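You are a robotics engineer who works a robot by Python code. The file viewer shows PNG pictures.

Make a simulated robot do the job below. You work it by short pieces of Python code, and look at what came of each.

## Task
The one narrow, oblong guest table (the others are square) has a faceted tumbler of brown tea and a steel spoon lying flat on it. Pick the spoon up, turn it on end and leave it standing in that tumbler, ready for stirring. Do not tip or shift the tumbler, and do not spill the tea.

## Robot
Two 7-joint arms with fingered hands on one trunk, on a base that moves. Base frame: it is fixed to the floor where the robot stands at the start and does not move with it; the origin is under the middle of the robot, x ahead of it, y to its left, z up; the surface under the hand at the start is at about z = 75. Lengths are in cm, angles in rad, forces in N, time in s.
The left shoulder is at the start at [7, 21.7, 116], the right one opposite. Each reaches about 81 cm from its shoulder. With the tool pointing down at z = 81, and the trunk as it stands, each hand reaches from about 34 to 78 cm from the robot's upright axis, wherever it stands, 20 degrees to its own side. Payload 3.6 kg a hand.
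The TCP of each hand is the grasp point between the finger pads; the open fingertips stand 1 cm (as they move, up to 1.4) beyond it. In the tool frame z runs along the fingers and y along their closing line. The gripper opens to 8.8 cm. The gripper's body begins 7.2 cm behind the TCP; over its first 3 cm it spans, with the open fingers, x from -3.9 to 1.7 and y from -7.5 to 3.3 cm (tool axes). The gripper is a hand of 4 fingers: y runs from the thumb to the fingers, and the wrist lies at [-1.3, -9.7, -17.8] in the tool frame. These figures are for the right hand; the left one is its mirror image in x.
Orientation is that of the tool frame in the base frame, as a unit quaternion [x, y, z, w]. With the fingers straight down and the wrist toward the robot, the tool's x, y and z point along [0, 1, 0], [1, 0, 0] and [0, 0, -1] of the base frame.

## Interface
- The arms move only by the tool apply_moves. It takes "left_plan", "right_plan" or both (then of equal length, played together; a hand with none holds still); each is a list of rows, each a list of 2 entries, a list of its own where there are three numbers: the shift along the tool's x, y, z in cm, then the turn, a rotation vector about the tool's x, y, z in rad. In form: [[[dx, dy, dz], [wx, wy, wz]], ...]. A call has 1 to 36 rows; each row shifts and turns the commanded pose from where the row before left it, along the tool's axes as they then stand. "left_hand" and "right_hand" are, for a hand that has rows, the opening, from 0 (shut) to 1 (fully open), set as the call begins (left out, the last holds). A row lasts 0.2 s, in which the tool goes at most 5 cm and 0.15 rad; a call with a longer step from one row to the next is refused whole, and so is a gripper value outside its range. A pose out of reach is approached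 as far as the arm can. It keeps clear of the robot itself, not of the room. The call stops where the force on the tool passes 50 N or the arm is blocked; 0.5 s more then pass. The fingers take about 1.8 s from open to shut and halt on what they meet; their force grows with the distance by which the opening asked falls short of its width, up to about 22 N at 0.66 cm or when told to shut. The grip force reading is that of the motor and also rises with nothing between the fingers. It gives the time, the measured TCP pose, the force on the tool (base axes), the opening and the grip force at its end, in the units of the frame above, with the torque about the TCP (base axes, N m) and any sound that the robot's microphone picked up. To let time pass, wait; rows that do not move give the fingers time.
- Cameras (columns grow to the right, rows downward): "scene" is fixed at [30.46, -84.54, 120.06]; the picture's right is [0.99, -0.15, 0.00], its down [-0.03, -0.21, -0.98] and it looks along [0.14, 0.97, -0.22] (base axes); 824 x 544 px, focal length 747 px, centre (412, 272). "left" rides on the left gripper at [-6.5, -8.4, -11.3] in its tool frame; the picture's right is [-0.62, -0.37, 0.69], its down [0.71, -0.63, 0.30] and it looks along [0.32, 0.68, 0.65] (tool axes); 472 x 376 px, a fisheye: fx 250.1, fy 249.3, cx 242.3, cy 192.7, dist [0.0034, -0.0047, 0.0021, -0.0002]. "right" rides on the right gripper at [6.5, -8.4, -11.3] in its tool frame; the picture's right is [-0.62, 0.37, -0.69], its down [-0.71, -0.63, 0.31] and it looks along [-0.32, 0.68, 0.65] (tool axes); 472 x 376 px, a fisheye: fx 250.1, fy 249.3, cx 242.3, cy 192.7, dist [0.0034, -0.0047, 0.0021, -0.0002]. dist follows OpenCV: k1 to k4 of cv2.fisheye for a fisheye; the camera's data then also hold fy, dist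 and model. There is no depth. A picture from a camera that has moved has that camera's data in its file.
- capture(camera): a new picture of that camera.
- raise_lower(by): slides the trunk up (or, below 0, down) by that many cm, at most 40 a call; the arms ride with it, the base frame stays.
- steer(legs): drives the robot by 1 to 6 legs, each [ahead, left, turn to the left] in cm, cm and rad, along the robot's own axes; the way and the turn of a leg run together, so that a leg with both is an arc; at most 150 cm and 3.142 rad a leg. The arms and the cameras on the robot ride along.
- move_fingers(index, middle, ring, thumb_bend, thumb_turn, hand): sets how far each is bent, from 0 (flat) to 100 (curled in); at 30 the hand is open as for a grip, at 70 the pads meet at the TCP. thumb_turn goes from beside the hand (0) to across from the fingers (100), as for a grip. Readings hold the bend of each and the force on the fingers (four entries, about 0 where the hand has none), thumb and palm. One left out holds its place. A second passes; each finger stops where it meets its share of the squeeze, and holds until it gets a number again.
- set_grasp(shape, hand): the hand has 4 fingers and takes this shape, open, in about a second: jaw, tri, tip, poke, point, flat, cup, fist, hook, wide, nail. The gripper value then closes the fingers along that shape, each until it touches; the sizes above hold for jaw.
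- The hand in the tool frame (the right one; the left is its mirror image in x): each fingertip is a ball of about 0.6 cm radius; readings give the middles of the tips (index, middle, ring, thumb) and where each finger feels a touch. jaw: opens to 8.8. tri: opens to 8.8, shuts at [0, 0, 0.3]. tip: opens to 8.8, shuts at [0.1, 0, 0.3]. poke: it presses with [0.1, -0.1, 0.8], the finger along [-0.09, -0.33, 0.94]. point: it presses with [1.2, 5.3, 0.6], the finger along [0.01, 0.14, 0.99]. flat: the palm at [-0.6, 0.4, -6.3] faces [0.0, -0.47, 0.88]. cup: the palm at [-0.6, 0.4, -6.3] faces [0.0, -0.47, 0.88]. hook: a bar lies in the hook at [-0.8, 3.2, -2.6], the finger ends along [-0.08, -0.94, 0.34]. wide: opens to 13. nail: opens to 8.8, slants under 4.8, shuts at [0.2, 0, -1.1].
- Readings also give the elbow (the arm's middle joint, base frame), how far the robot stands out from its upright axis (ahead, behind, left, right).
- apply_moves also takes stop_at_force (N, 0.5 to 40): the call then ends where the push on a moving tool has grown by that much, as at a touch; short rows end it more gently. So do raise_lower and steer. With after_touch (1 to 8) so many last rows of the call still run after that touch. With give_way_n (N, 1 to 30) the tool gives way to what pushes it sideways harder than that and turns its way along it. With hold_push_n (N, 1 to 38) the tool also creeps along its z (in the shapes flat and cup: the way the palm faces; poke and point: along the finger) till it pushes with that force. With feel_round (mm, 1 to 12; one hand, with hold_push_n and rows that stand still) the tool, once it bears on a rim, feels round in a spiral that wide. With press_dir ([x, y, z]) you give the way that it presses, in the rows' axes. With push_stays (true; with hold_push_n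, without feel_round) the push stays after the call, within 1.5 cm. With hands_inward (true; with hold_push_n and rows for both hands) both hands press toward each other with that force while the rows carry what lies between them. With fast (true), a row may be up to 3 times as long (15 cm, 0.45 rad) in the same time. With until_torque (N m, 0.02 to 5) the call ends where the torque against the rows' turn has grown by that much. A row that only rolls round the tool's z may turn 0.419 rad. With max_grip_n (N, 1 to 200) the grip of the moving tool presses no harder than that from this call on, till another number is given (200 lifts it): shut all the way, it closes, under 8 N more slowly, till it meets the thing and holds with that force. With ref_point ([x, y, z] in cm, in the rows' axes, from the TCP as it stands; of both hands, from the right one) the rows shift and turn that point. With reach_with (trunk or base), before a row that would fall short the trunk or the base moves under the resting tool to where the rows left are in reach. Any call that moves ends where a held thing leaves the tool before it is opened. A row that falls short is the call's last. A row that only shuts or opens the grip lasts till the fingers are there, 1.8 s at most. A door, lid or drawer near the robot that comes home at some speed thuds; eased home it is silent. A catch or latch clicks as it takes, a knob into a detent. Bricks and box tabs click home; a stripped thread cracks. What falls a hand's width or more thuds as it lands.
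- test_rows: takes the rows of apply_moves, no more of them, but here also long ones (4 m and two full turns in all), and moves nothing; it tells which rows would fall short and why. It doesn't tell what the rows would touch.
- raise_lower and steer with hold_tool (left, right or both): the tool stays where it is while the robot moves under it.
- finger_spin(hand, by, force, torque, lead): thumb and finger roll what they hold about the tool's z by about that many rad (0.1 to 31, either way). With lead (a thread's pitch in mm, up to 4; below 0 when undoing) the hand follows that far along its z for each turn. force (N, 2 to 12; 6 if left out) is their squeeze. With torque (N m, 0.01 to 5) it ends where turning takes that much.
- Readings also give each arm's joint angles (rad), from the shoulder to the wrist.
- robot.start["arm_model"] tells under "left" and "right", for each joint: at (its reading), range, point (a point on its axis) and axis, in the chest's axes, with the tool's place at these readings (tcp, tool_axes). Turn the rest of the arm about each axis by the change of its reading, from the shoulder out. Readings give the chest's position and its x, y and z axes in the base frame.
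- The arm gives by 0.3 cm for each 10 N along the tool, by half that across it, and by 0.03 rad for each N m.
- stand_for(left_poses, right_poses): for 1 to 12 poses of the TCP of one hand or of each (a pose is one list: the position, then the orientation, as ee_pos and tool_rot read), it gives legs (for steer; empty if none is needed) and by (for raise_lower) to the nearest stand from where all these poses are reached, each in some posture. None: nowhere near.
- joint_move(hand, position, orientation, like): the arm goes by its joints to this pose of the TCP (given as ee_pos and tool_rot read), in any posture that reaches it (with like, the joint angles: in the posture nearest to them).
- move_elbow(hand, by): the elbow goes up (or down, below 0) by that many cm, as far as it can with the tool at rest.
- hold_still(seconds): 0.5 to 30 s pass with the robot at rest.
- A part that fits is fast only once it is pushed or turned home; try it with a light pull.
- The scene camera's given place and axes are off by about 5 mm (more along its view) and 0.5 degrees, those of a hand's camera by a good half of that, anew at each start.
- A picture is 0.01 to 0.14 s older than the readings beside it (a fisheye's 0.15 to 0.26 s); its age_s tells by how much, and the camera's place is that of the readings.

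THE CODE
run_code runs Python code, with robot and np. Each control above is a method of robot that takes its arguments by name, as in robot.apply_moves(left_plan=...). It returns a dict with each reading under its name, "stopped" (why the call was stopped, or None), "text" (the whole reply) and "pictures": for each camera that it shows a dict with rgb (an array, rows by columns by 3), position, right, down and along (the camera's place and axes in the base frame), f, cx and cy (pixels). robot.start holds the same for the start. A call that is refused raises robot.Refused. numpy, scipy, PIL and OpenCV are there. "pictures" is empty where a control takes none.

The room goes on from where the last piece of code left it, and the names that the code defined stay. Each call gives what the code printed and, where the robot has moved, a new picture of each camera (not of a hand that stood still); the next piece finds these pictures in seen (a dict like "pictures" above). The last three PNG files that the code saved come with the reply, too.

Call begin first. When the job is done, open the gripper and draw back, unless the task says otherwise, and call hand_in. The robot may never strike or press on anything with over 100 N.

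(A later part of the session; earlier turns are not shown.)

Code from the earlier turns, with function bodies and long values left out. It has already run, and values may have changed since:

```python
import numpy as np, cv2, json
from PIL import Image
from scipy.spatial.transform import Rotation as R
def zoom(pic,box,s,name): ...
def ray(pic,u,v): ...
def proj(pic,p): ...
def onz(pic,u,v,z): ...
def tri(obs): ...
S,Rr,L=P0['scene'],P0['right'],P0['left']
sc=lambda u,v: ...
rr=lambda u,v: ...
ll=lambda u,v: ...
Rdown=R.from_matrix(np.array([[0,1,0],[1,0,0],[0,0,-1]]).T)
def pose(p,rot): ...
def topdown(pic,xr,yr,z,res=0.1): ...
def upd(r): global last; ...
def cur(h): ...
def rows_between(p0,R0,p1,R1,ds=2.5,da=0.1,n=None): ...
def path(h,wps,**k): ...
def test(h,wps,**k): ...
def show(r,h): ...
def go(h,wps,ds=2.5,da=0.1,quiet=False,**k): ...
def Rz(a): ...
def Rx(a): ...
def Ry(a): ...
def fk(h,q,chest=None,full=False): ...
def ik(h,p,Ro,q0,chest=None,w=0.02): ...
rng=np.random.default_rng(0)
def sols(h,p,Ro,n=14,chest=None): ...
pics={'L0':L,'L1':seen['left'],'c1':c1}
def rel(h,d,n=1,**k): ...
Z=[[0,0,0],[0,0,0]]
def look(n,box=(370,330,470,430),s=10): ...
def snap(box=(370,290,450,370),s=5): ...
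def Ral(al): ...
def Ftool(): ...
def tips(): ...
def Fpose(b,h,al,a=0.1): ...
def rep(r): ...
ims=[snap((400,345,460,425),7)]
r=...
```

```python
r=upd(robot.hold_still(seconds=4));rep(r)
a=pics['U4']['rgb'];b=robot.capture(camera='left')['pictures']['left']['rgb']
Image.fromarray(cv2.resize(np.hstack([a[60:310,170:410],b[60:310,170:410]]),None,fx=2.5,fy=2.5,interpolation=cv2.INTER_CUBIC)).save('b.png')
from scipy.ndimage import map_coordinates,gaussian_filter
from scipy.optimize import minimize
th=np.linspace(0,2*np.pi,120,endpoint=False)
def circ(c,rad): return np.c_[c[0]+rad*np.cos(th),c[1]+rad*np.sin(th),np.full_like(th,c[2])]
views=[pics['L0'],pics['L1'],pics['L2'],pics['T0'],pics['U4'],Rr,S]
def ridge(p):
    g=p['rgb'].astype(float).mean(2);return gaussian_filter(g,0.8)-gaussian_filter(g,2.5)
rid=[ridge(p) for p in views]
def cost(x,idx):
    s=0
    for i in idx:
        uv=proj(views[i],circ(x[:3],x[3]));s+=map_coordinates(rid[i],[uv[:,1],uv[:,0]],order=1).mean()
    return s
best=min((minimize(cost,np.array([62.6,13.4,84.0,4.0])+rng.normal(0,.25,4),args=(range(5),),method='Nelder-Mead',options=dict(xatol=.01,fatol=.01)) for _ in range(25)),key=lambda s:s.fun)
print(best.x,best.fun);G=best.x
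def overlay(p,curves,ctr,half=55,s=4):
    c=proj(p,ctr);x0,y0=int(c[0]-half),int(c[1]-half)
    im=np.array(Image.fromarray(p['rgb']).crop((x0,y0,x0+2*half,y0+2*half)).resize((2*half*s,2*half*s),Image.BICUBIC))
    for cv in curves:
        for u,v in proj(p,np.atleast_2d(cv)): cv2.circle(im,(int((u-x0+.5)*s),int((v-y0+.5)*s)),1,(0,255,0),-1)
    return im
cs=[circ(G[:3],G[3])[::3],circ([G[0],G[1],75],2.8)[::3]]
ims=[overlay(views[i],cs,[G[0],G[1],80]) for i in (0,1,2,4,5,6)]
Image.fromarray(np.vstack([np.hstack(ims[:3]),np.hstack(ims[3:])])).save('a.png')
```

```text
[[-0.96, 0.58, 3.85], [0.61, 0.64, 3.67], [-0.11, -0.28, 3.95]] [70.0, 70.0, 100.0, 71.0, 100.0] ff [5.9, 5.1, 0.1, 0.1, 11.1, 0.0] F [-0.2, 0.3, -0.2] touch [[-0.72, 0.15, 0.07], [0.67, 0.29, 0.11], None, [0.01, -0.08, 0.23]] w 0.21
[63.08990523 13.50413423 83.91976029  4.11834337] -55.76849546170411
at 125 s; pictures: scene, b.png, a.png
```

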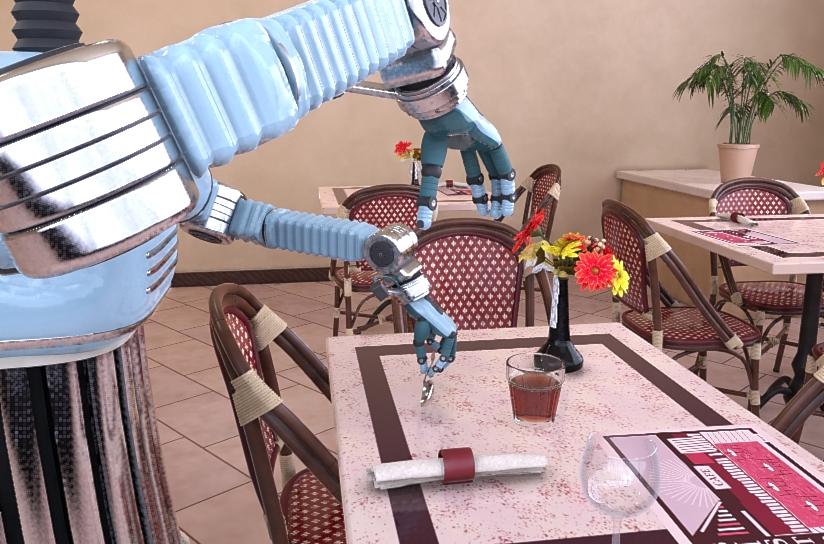

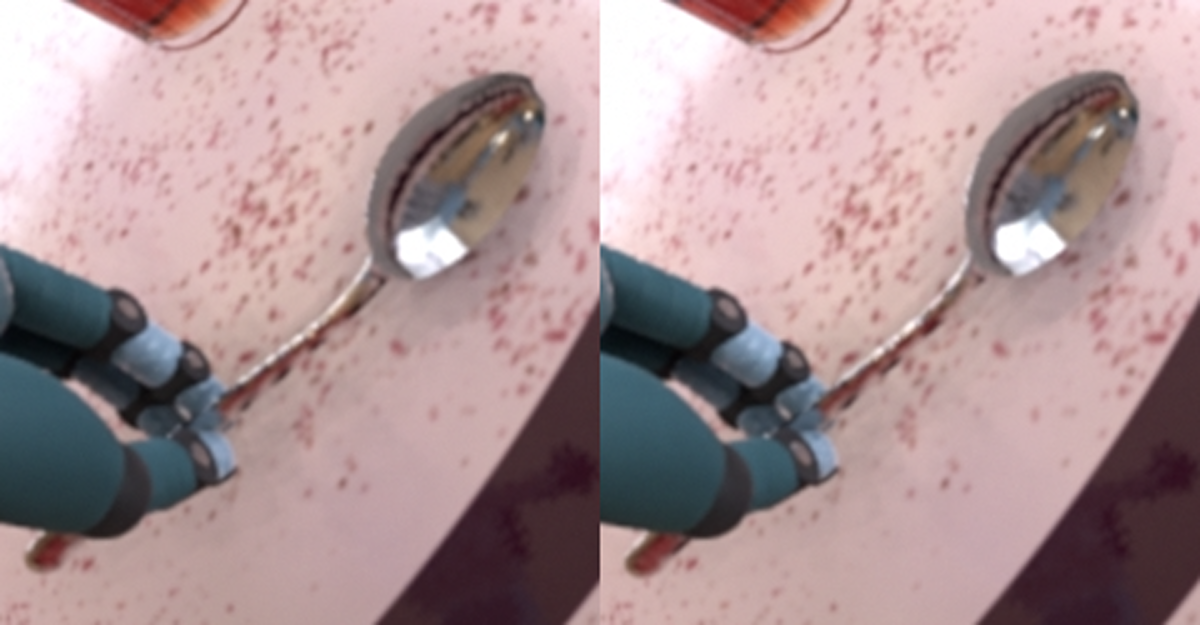

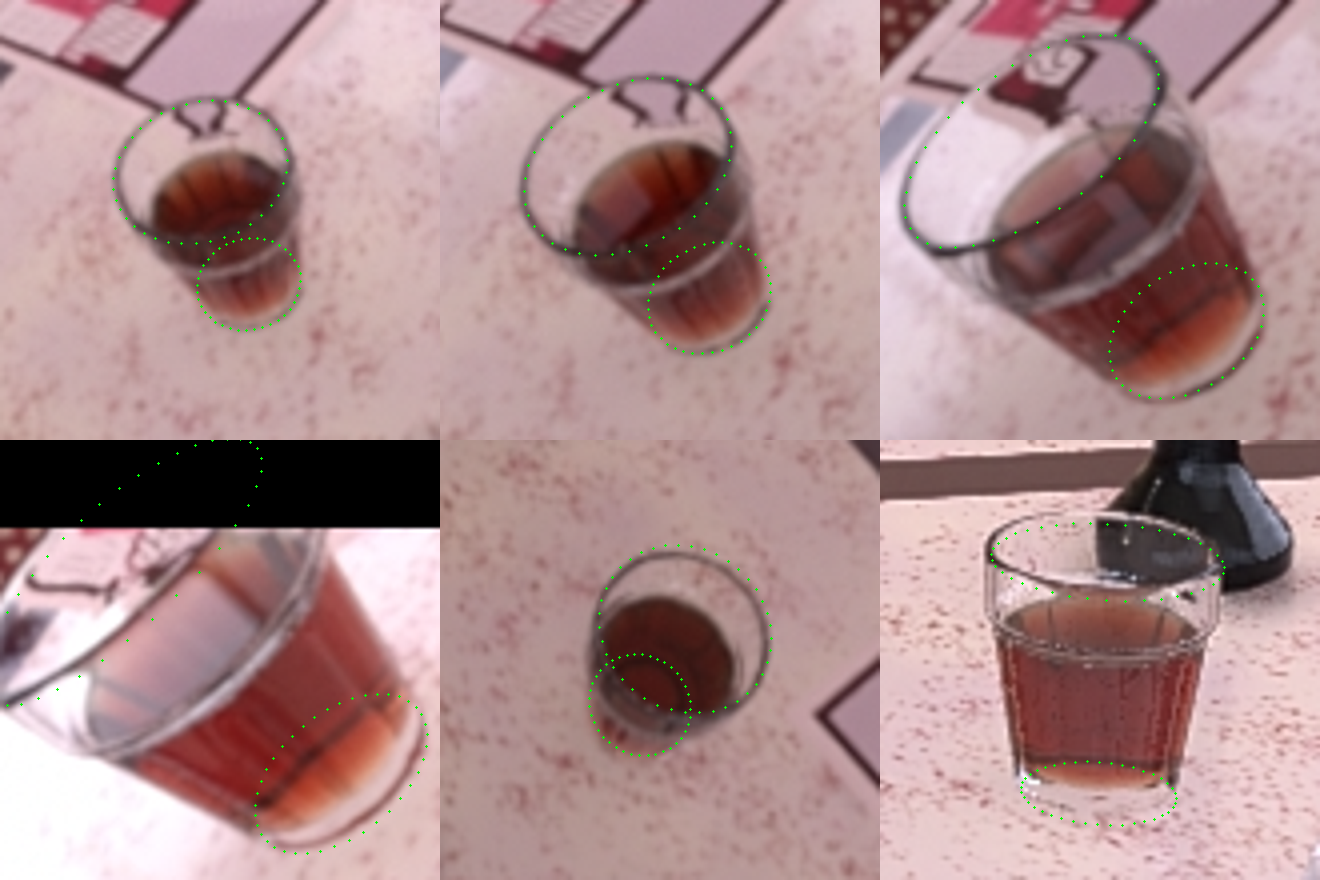

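```python
Gc=np.array([62.9,13.45,84.05])
p,Rk=cur('left')
tp,e=tri([(pics['U4'],384.9,95.1),(pics['U4s'],420.6,404.5)]);print(tp,e,Rk.inv().apply(tp-p))
Rv=Rz(-1.0)*Rx(np.radians(84))*Rdown
wps=[(p+[0,0,3],None),([55,23,97],Rv)]
t=test('left',wps,ds=3,da=0.15)
Ra=Rv;Rb=Rz(-1.0)*Rx(np.radians(84))*Rdown*Rz(0.45)
test('left',wps+[([62.9,13.45,99],Ra),([62.9,13.45,89],Ra),([65.8,9.4,86.5],Rb)],ds=5,da=0.2)
if t['text'].startswith('every'):
    rows=path('left',wps,ds=0.8,da=0.06);print(len(rows))
    r=upd(robot.apply_moves(left_plan=rows[:18]));rep(r);print(r['stopped'],r['left_elbow'])
    if not r['stopped'] and r['left_elbow'][2]>97:
        r=upd(robot.apply_moves(left_plan=rows[18:]));rep(r);show(r,'left')
look('V0',(400,230,580,430),5)
```

```text
[46.67 14.88 78.33] [0.17, 0.17] [-11.85563049   0.81532895   1.0716176 ]
every row is in reach
left fingertips at the last pose, as now bent (base frame): [[55.6, 22.6, 96.2], [55.8, 22.6, 97.7], [50.6, 20.5, 99.7], [55.2, 23.5, 97.0]]
every row is in reach
left fingertips at the last pose, as now bent (base frame): [[66.1, 9.2, 85.6], [66.6, 8.7, 86.9], [61.9, 6.0, 89.2], [65.9, 9.8, 86.7]]
33
[[-1.59, 3.62, 13.71], [-0.57, 4.18, 14.63], [-0.59, 3.01, 14.15]] [71.0, 70.0, 100.0, 71.0, 100.0] ff [5.1, 5.4, 0.0, 0.1, 10.3, 0.0] F [-0.2, -0.1, -0.7] touch [[-0.56, 0.25, 0.1], [0.64, 0.32, 0.11], None, [-0.01, -0.04, 0.06]] w 0.25
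None [15.29, 45.6, 104.06]
[[-2.27, 7.4, 21.6], [-2.31, 7.61, 22.88], [-1.52, 6.83, 22.29]] [71.0, 70.0, 100.0, 71.0, 100.0] ff [5.0, 5.3, 0.0, 0.0, 10.2, 0.0] F [0.8, 0.2, -0.6] touch [[-0.61, 0.15, 0.12], [0.69, 0.35, 0.1], None, [0.07, -0.07, 0.1]] w 0.25
stopped None t 132.4
  ee_pos [55.12, 23.08, 97.13]
  tool_rot [0.715, 0.209, 0.641, -0.186]
  force [0.8, 0.2, -0.6]
  torque [0.02, 0.0, 0.0]
  gripper_width 0.25
  grip_force 13.6
  finger forces [5.0, 5.3, 0.0, 0.0, 10.2, 0.0]
  fingertips [[-0.56, 0.48, 0.23], [0.73, 0.66, 0.21], [2.09, -0.31, -5.54], [0.14, -0.46, 0.3]]
  joint angles [0.454, 1.162, -0.923, 2.215, -0.525, -0.857, 0.126]
  elbow [14.1, 46.28, 105.09]
at 132 s; pictures: scene, left, a.png, b.png
```

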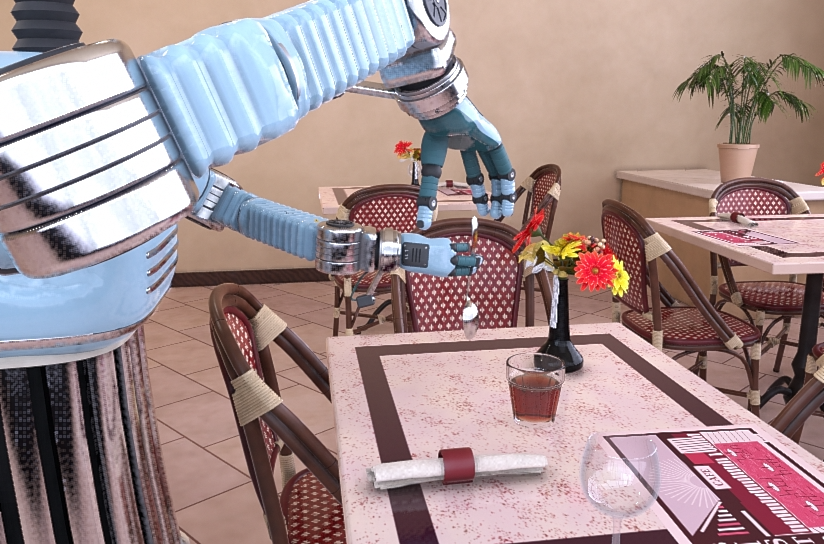

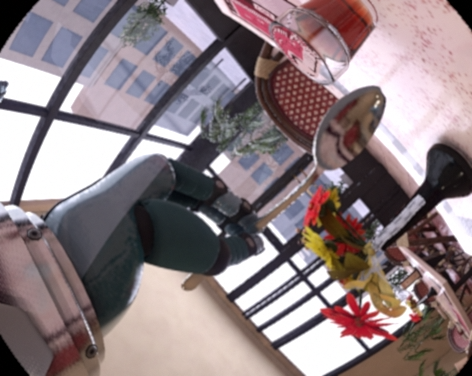

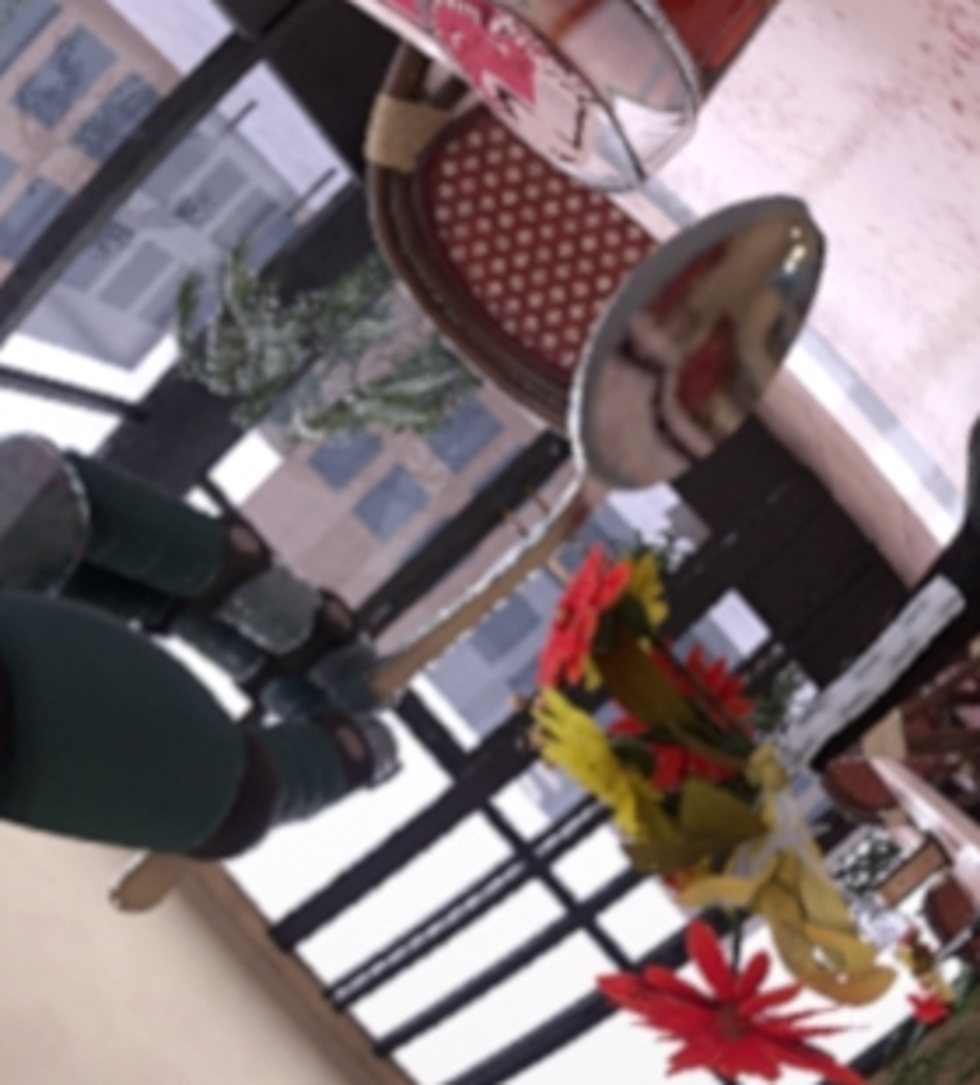

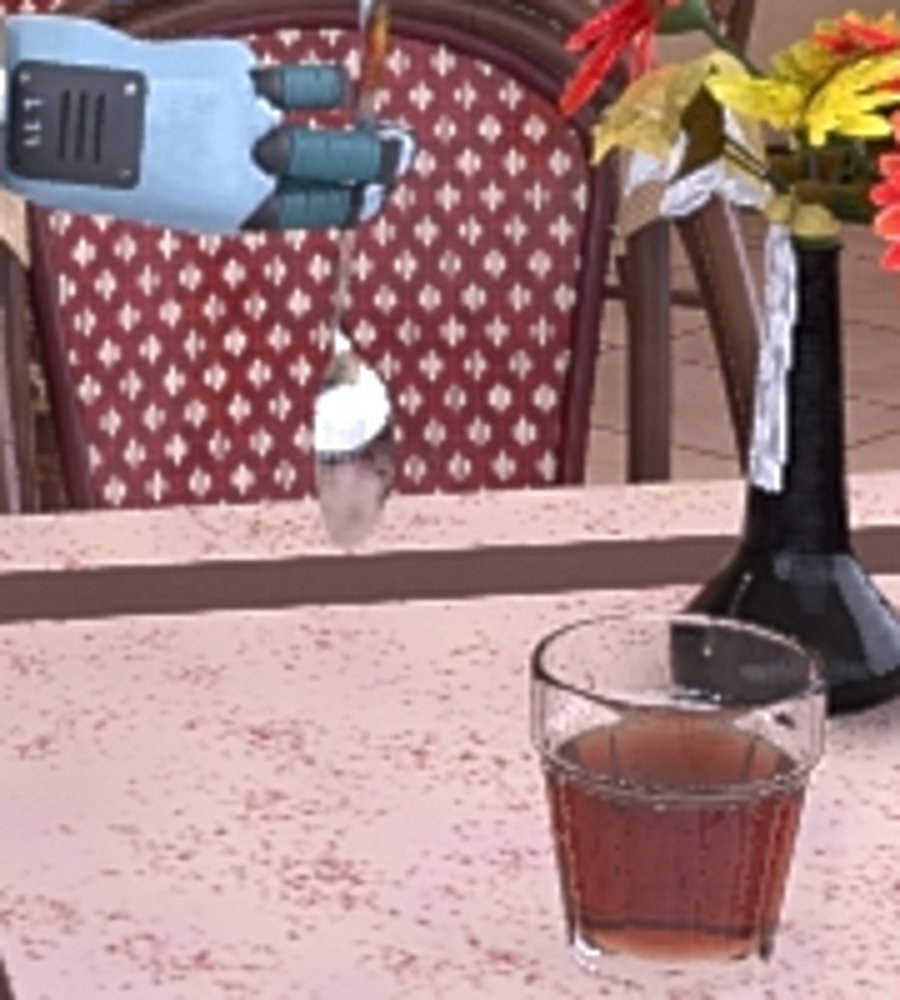

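```python
p,Rk=cur('left')
tp,e=tri([(pics['V0'],382.4,90.9),(pics['V0s'],468.5+0.7,338.9+2)]);tipT=Rk.inv().apply(tp-p);print(tp,e,tipT)
he,e=tri([(pics['V0'],184.4,287.5),(pics['V0s'],474+0.7,217+2)]);endT=Rk.inv().apply(he-p);print(he,e,endT,np.linalg.norm(he-tp))
nk,e=tri([(pics['V0'],150+590/3.5,30+478/3.5),(pics['V0s'],400+342/5+0.2,230+345/5+1.5)]);neckT=Rk.inv().apply(nk-p);print(nk,e,neckT)
def tippose(t,Rq): return np.array(t)-Rq.apply(tipT),Rq
Ra=Rz(-1.0)*Rx(np.radians(80))*Rdown*Rz(0.12)
print('spoon dir',Ra.apply(-tipT)/np.linalg.norm(tipT))
r=go('left',[(p+[0,0,2.0],None),tippose([Gc[0],Gc[1],87.2],Ra)],ds=0.8,da=0.04);rep(r)
pics['V1r']=robot.capture(camera='right')['pictures']['right']
look('V1',(430,230,610,430),5)
ims=[overlay(q,[circ(Gc,4.1)[::3],[Gc[0],Gc[1],87.2],cur('left')[0]+cur('left')[1].apply(tipT)],[Gc[0],Gc[1],85],half=h,s=s_) for q,h,s_ in ((pics['V1'],120,2),(pics['V1s'],60,4),(pics['V1r'],40,6))]
Image.fromarray(np.hstack(ims)).save('c.png')
```

```text
[55.17 22.13 85.12] [0.0, 0.0] [-11.99072148   0.80467988   0.84863926]
[ 55.68  22.59 103.96] [0.18, 0.18] [ 6.81049354  0.72747105 -0.53903952] 18.852514421158777
[55.1  22.66 91.33] [0.03, 0.03] [-5.79237466  0.33217812  0.39351428]
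spoon dir [0.11572644 0.01151757 0.99321435]
stopped None t 136.7
  ee_pos [64.36, 13.46, 98.99]
  tool_rot [0.746, 0.17, 0.606, -0.218]
  force [0.4, -0.6, -0.8]
  torque [-0.01, 0.0, -0.01]
  gripper_width 0.25
  grip_force 14.0
  finger forces [5.2, 5.1, 0.0, 0.1, 10.2, 0.1]
  fingertips [[-0.56, 0.48, 0.23], [0.73, 0.66, 0.21], [2.09, -0.31, -5.54], [0.14, -0.46, 0.3]]
  joint angles [0.815, 0.695, -1.044, 1.866, -0.171, -0.953, -0.326]
  elbow [24.74, 37.85, 101.32]
[[-9.46, 18.55, 23.4], [-9.55, 18.92, 24.64], [-8.72, 18.08, 24.18]] [71.0, 70.0, 100.0, 71.0, 100.0] ff [5.2, 5.1, 0.0, 0.1, 10.2, 0.1] F [0.4, -0.6, -0.8] touch [[-0.66, 0.18, 0.03], [0.71, 0.34, 0.08], None, [0.03, -0.02, 0.1]] w 0.25
at 137 s; pictures: scene, left, a.png, b.png, c.png
```

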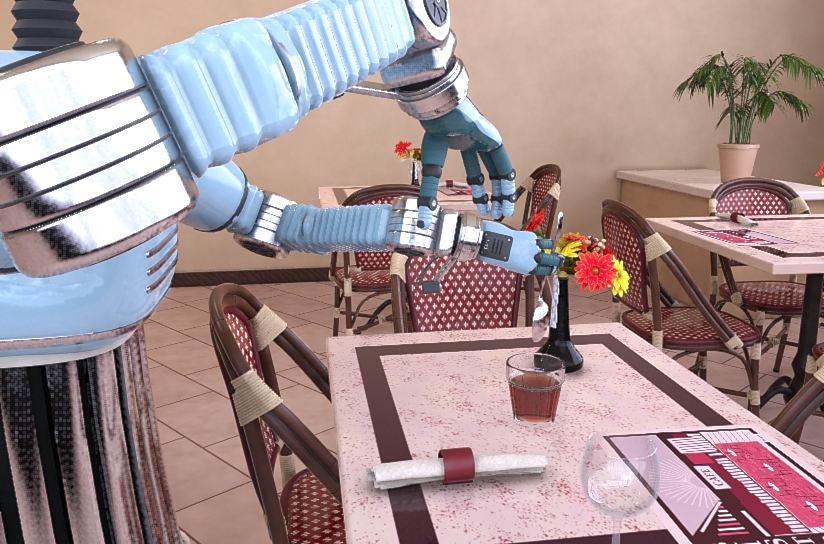

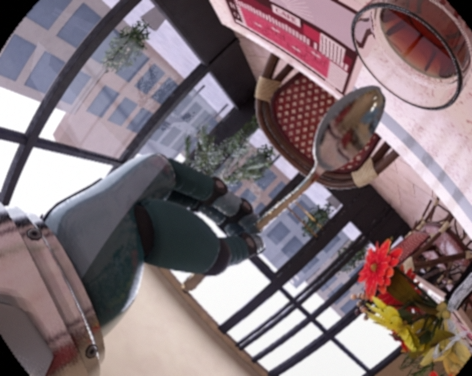

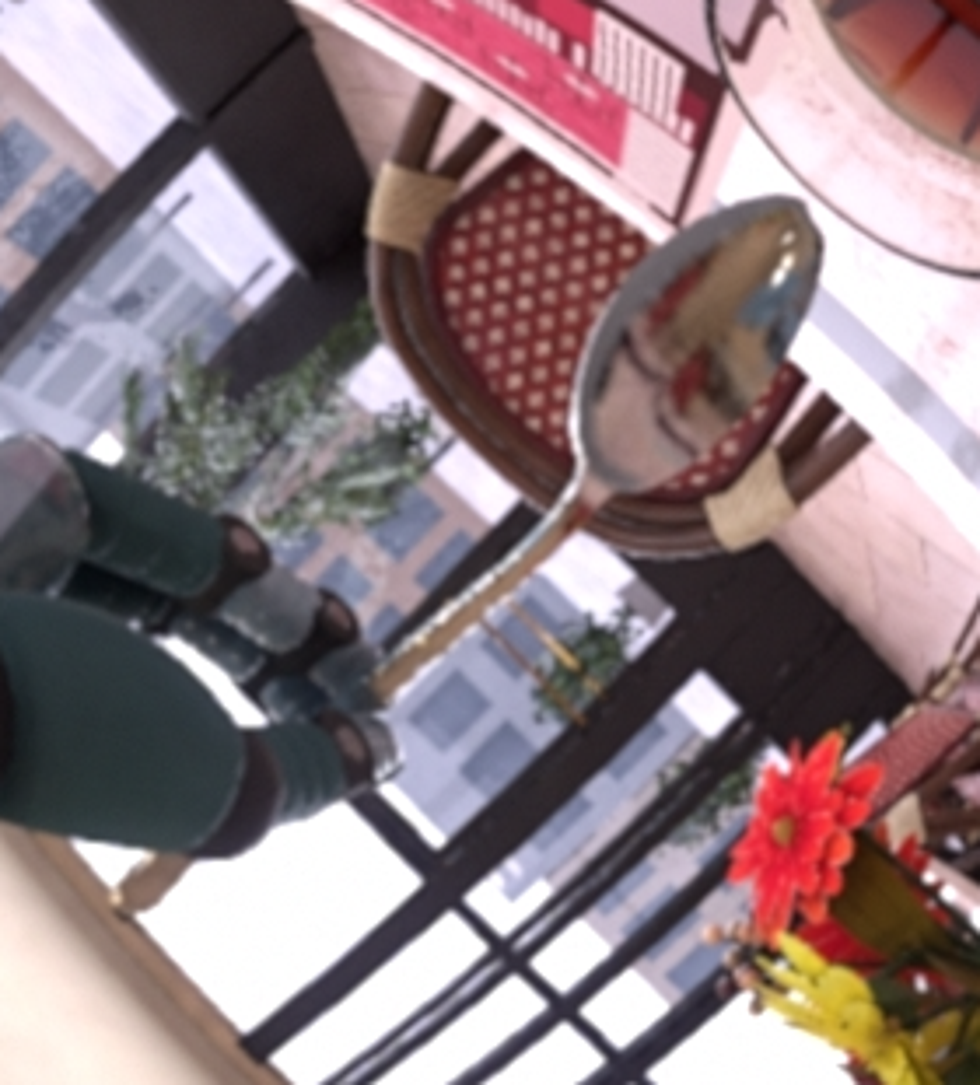

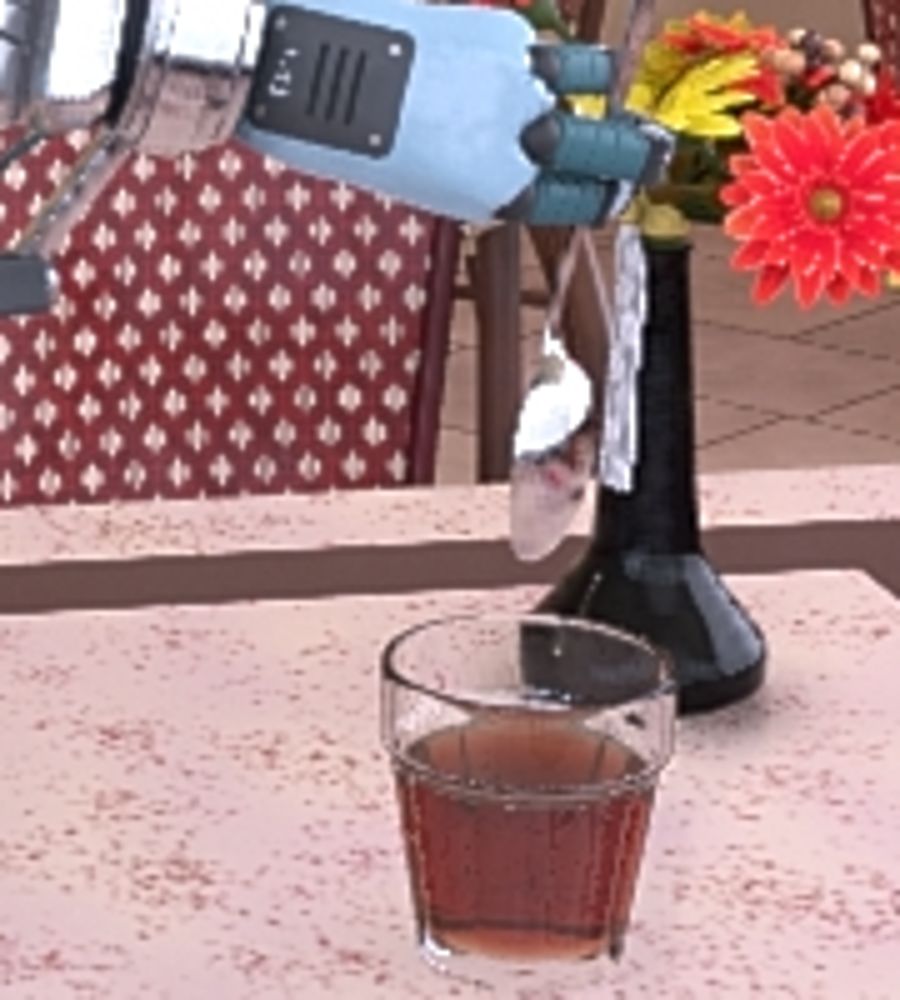

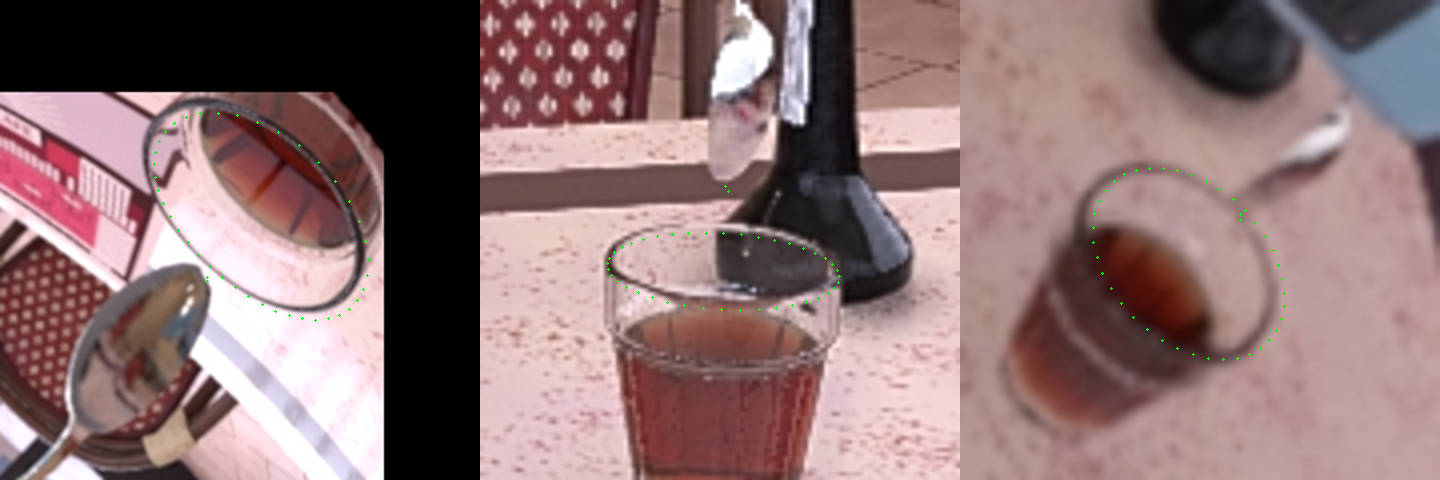

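```python
views=[pics['V1']];rid=[ridge(pics['V1'])]
fits=[minimize(lambda x:cost([x[0],x[1],x[2],4.1],[0]),Gc+rng.normal(0,.25,3),method='Nelder-Mead') for _ in range(25)]
b=min(fits,key=lambda s:s.fun);print(b.x,b.fun)
Gc2=np.array([(b.x[0]+62.9)/2,b.x[1],84.05]);print(Gc2)
R0=Rz(-1.0)*Rx(np.pi/2)*Rdown
lv=R0.apply([0,np.cos(0.26),np.sin(0.26)]);print('lean dir',lv)
chord=np.array([0,0.15,0.1])-tipT;chord/=np.linalg.norm(chord)
def Rlean(deg):
    want=np.cos(np.radians(deg))*np.array([0,0,1])+np.sin(np.radians(deg))*lv
    have=R0.apply(chord);ax=np.cross(have,want)
    return R.from_rotvec(ax/np.linalg.norm(ax)*np.arccos(have@want))*R0
def T(d,z,deg): return tippose(np.r_[Gc2[:2],z]+d*lv,Rlean(deg))
def tipnow():
    p,Rk=cur('left');t=p+Rk.apply(tipT);c=Rk.apply(chord)
    return dict(tip=t.round(2),d=round((t-Gc2)@lv,2),side=round((t-Gc2)@np.cross([0,0,1],lv),2),lean=round(np.degrees(np.arccos(c[2])),1))
t=test('left',[T(-0.5,85,12),T(-0.7,80,16),T(-0.8,77.3,24),T(-0.8,75.8,26)],ds=2,da=0.1)
assert t['text'].startswith('every') and np.linalg.norm(Gc2-Gc)<0.8
r=go('left',[T(-0.5,85,12),T(-0.7,80,16)],ds=0.4,da=0.025,stop_at_force=3);print(tipnow())
def look3(n):
    pics[n+'r']=robot.capture(camera='right')['pictures']['right']
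    look(n,(470,270,610,435),6);zoom(pics[n],(220,0,472,300),3.5,'a.png');zoom(pics[n+'r'],(130,50,250,170),7,'c.png')
look3('V2')
```

```text
[62.76938957 13.01699672 84.04474479] -31.609135789731965
[62.83469478 13.01699672 84.05      ]
lean dir [ 0.73846856 -0.67428791 -0.        ]
every row is in reach
left fingertips at the last pose, as now bent (base frame): [[66.1, 10.0, 86.0], [66.7, 9.5, 87.0], [62.3, 6.5, 89.7], [66.0, 10.5, 87.0]]
stopped None t 141.4
  ee_pos [64.52, 11.11, 91.71]
  tool_rot [0.744, 0.105, 0.59, -0.296]
  force [-0.3, 0.5, -0.8]
  torque [0.0, -0.04, 0.0]
  gripper_width 0.22
  grip_force 14.2
  finger forces [5.2, 5.3, 0.0, 0.1, 10.2, 0.0]
  fingertips [[-0.7, 0.45, 0.18], [0.73, 0.66, 0.21], [2.09, -0.31, -5.54], [0.14, -0.46, 0.3]]
  joint angles [0.796, 0.564, -1.159, 1.688, -0.265, -0.983, -0.408]
  elbow [25.3, 34.25, 99.74]
{'tip': array([62.24, 13.26, 80.08]), 'd': np.float64(-0.6), 'side': np.float64(-0.23), 'lean': np.float64(15.9)}
at 141 s; pictures: scene, left, b.png, a.png, c.png
```

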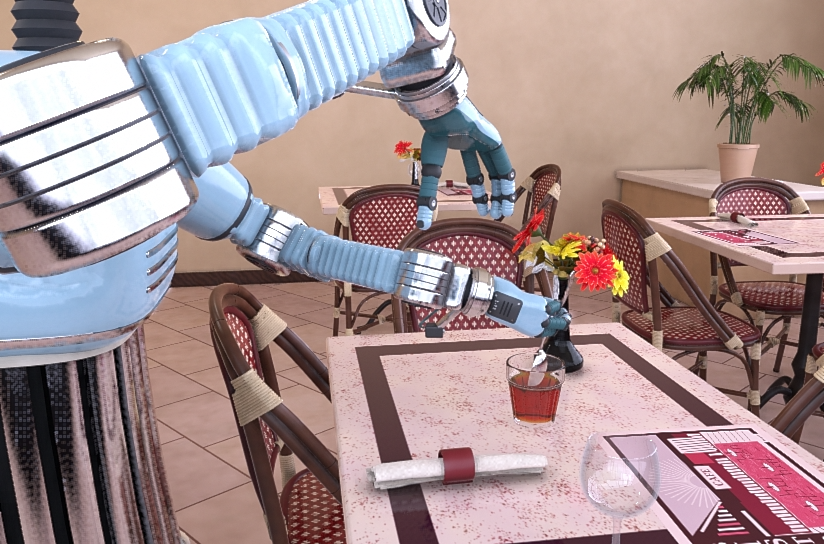

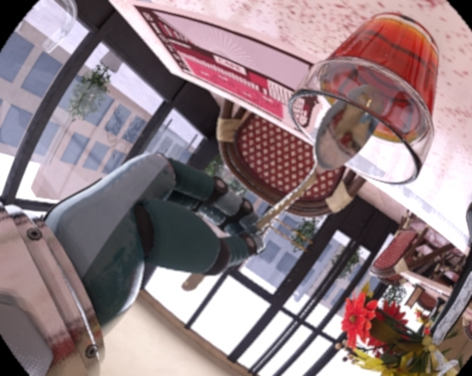

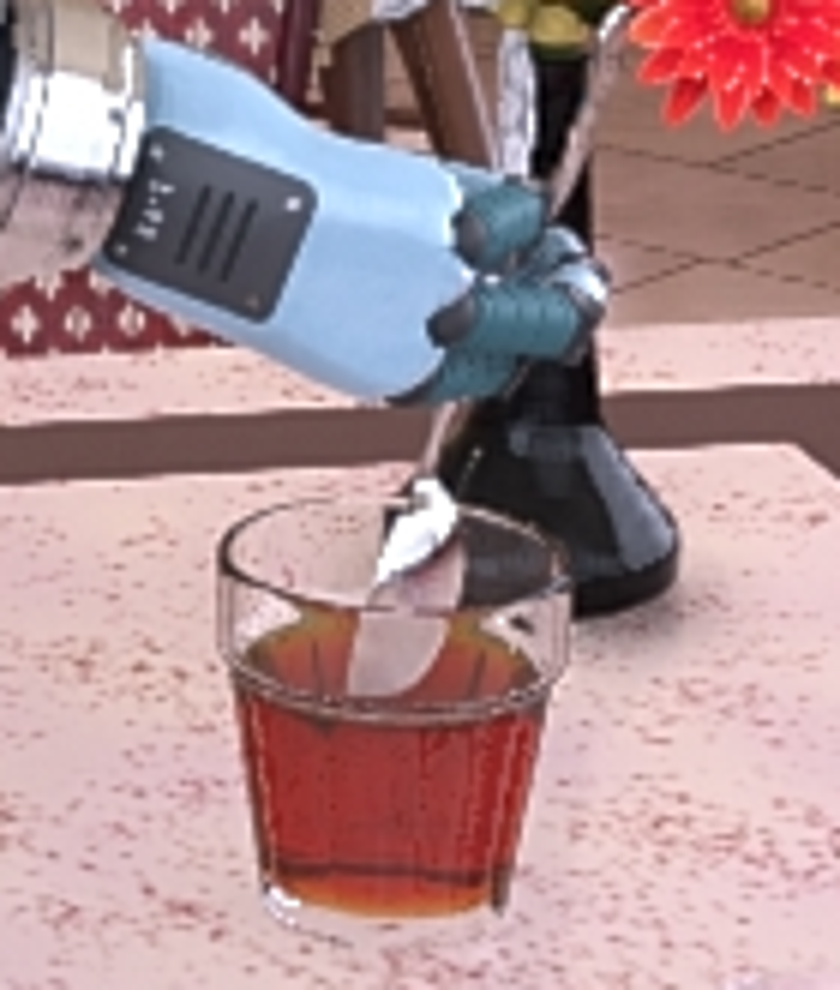

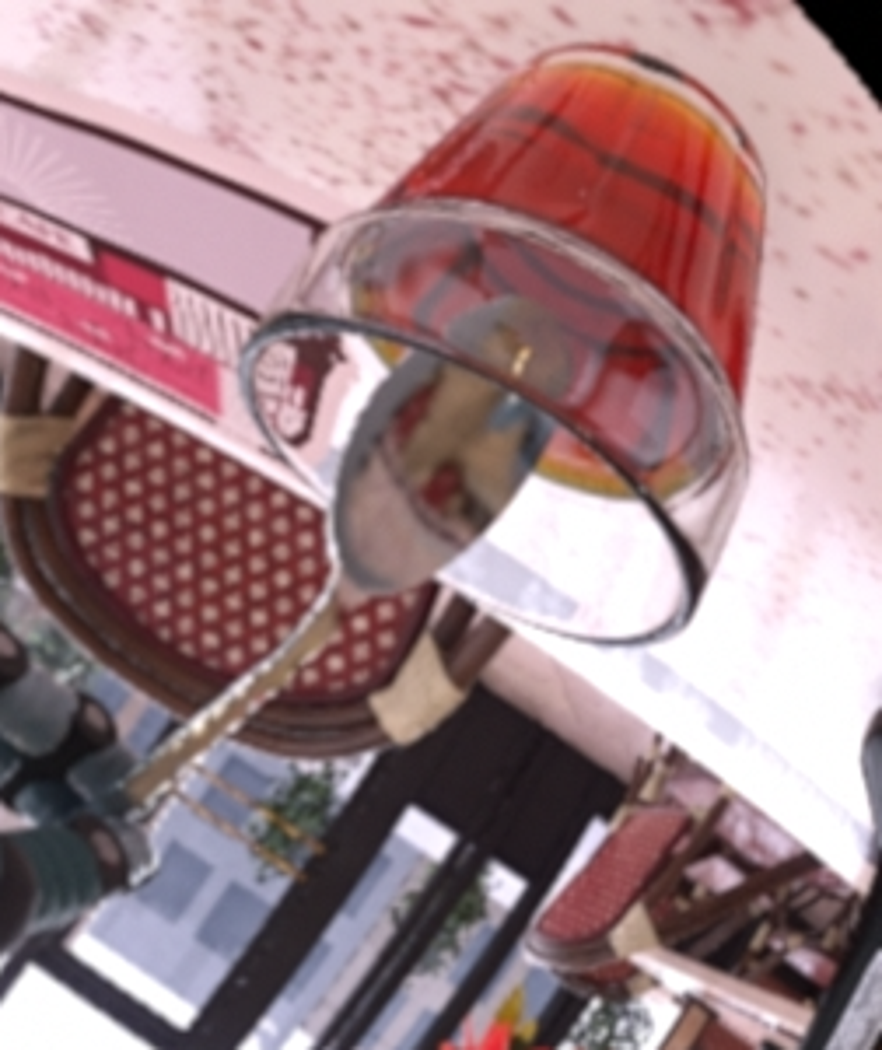

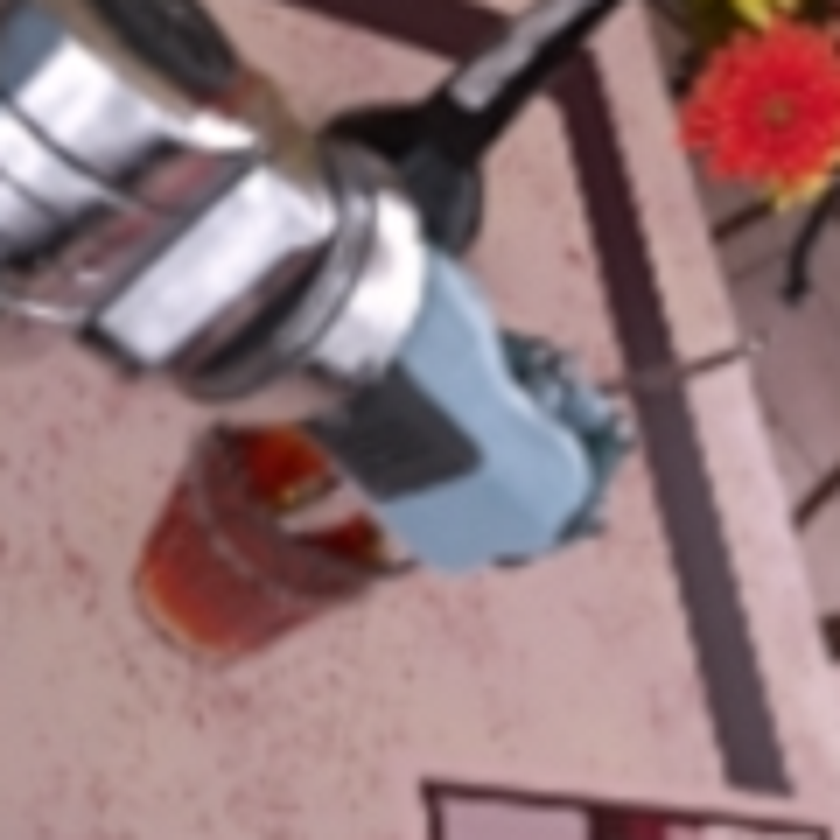

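```python
r=go('left',[T(-0.7,77.4,23)],ds=0.25,da=0.015,stop_at_force=2.5);print(tipnow())
look3('V3')
```

```text
stopped None t 144.7
  ee_pos [65.82, 10.59, 88.53]
  tool_rot [0.756, 0.069, 0.561, -0.33]
  force [0.4, 0.2, -0.5]
  torque [-0.03, -0.02, -0.01]
  gripper_width 0.22
  grip_force 13.8
  finger forces [5.2, 5.2, 0.0, 0.0, 10.2, 0.0]
  fingertips [[-0.7, 0.45, 0.18], [0.73, 0.66, 0.21], [2.09, -0.31, -5.54], [0.14, -0.46, 0.3]]
  joint angles [0.841, 0.492, -1.213, 1.553, -0.188, -0.984, -0.483]
  elbow [26.95, 32.23, 99.76]
{'tip': array([62.55, 13.65, 77.34]), 'd': np.float64(-0.63), 'side': np.float64(0.28), 'lean': np.float64(22.6)}
at 145 s; pictures: scene, left, b.png, a.png, c.png
```

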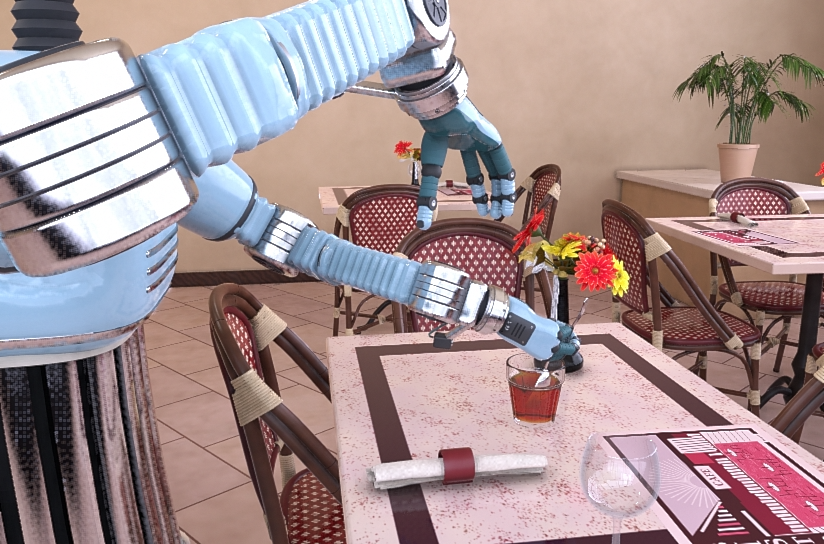

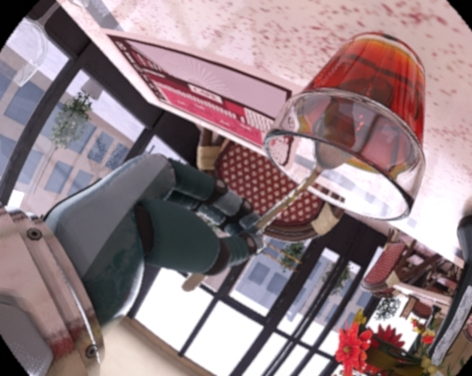

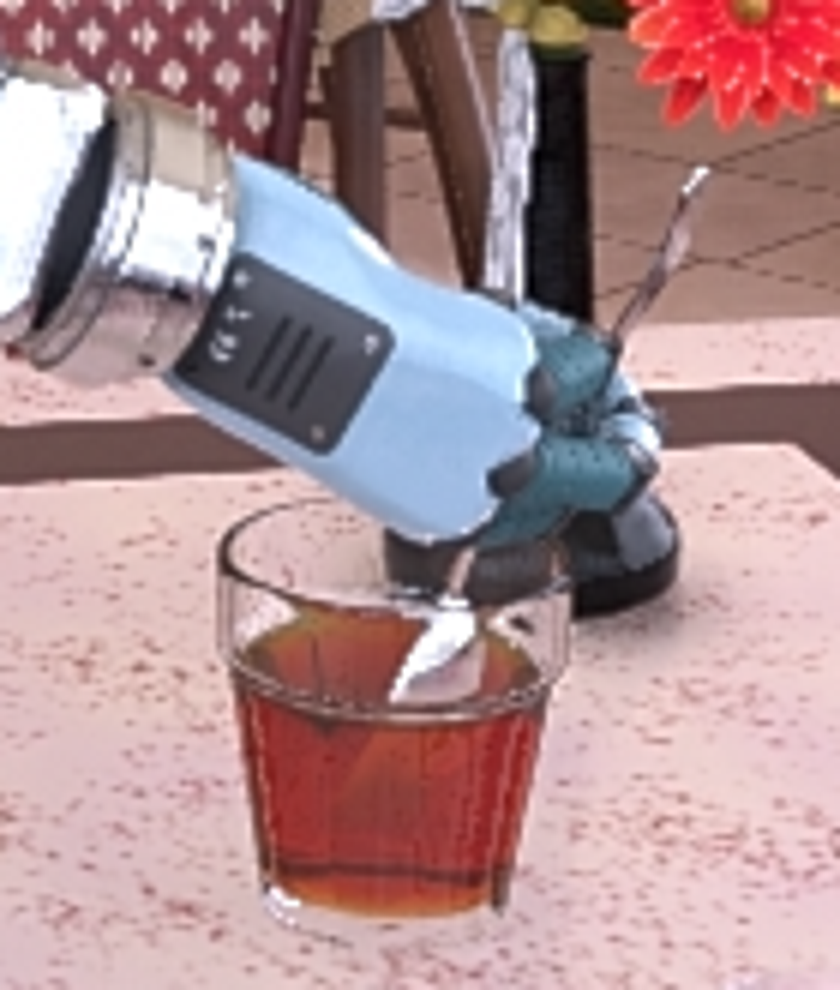

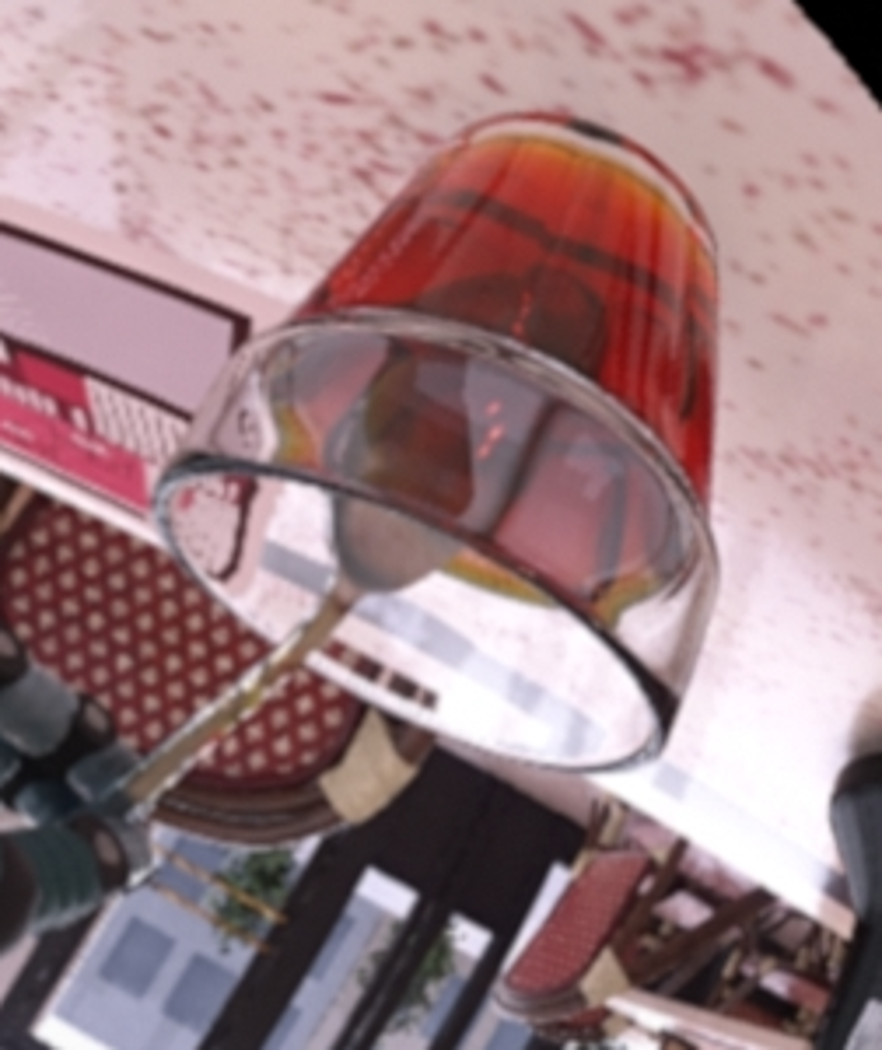

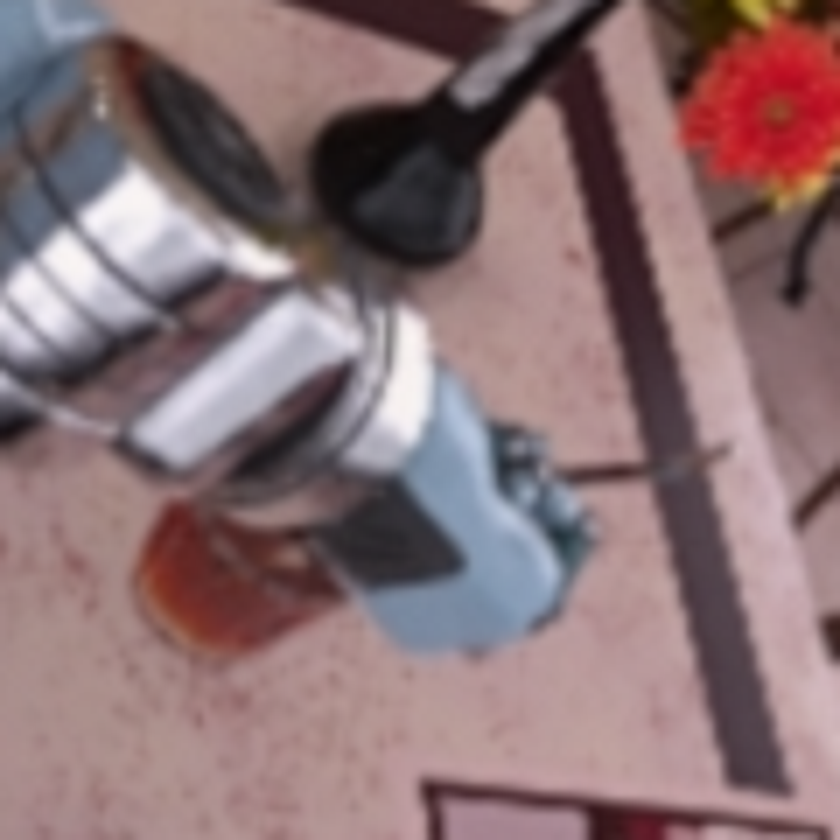

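```python
r=go('left',[T(-0.8,76.8,26)],ds=0.15,da=0.01,stop_at_force=2.5,quiet=True);print(tipnow(),r['stopped'])
r=upd(robot.hold_still(seconds=1));print(r.get('left_mean force'))
for i in range(7):
    r=rel('left',[0,0,-0.2],3,stop_at_force=2.2);s_=r['stopped']
    r=upd(robot.hold_still(seconds=0.8));f=r.get('left_mean force') or r['left_force']
    print(tipnow(),f,r['left_finger forces'],r['left_torque'],bool(s_))
    if f[2]>0.2: break
look3('V4')
```

```text
{'tip': array([62.03, 13.71, 76.76]), 'd': np.float64(-1.06), 'side': np.float64(-0.03), 'lean': np.float64(26.2)} None
[-0.03, 0.15, -0.21]
{'tip': array([62.11, 13.59, 76.61]), 'd': np.float64(-0.92), 'side': np.float64(-0.07), 'lean': np.float64(26.1)} [0.32, -0.03, -0.27] [5.4, 5.1, 0.1, 0.0, 10.2, 0.1] [-0.03, -0.02, -0.02] False
{'tip': array([62.14, 13.53, 76.41]), 'd': np.float64(-0.85), 'side': np.float64(-0.09), 'lean': np.float64(26.1)} [-0.26, 0.12, -0.35] [5.3, 4.8, 0.2, 0.0, 10.2, 0.1] [0.0, -0.04, -0.02] False
{'tip': array([62.09, 13.48, 76.3 ]), 'd': np.float64(-0.86), 'side': np.float64(-0.16), 'lean': np.float64(26.1)} [-0.05, 0.33, -0.19] [5.3, 4.7, 0.0, 0.0, 10.1, 0.0] [0.0, 0.01, 0.02] False
{'tip': array([61.91, 13.47, 76.22]), 'd': np.float64(-0.98), 'side': np.float64(-0.29), 'lean': np.float64(26.1)} [0.11, 0.24, 0.02] [5.0, 5.2, 0.1, 0.0, 10.3, 0.0] [0.0, -0.01, -0.05] False
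{'tip': array([61.99, 13.73, 75.87]), 'd': np.float64(-1.1), 'side': np.float64(-0.04), 'lean': np.float64(26.1)} [0.05, 0.16, 0.12] [4.7, 5.5, 0.0, 0.1, 10.5, 0.0] [0.0, 0.01, 0.0] False
{'tip': array([62.04, 13.66, 75.87]), 'd': np.float64(-1.01), 'side': np.float64(-0.06), 'lean': np.float64(26.1)} [0.02, 0.1, 0.15] [4.6, 5.7, 0.0, 0.1, 10.6, 0.1] [0.0, -0.02, -0.01] False
{'tip': array([61.99, 13.76, 75.42]), 'd': np.float64(-1.12), 'side': np.float64(-0.02), 'lean': np.float64(26.1)} [0.09, 0.05, 0.46] [4.1, 6.1, 0.0, 0.0, 10.7, 0.1] [0.04, 0.01, 0.03] False
at 159 s; pictures: scene, left, b.png, a.png, c.png
```

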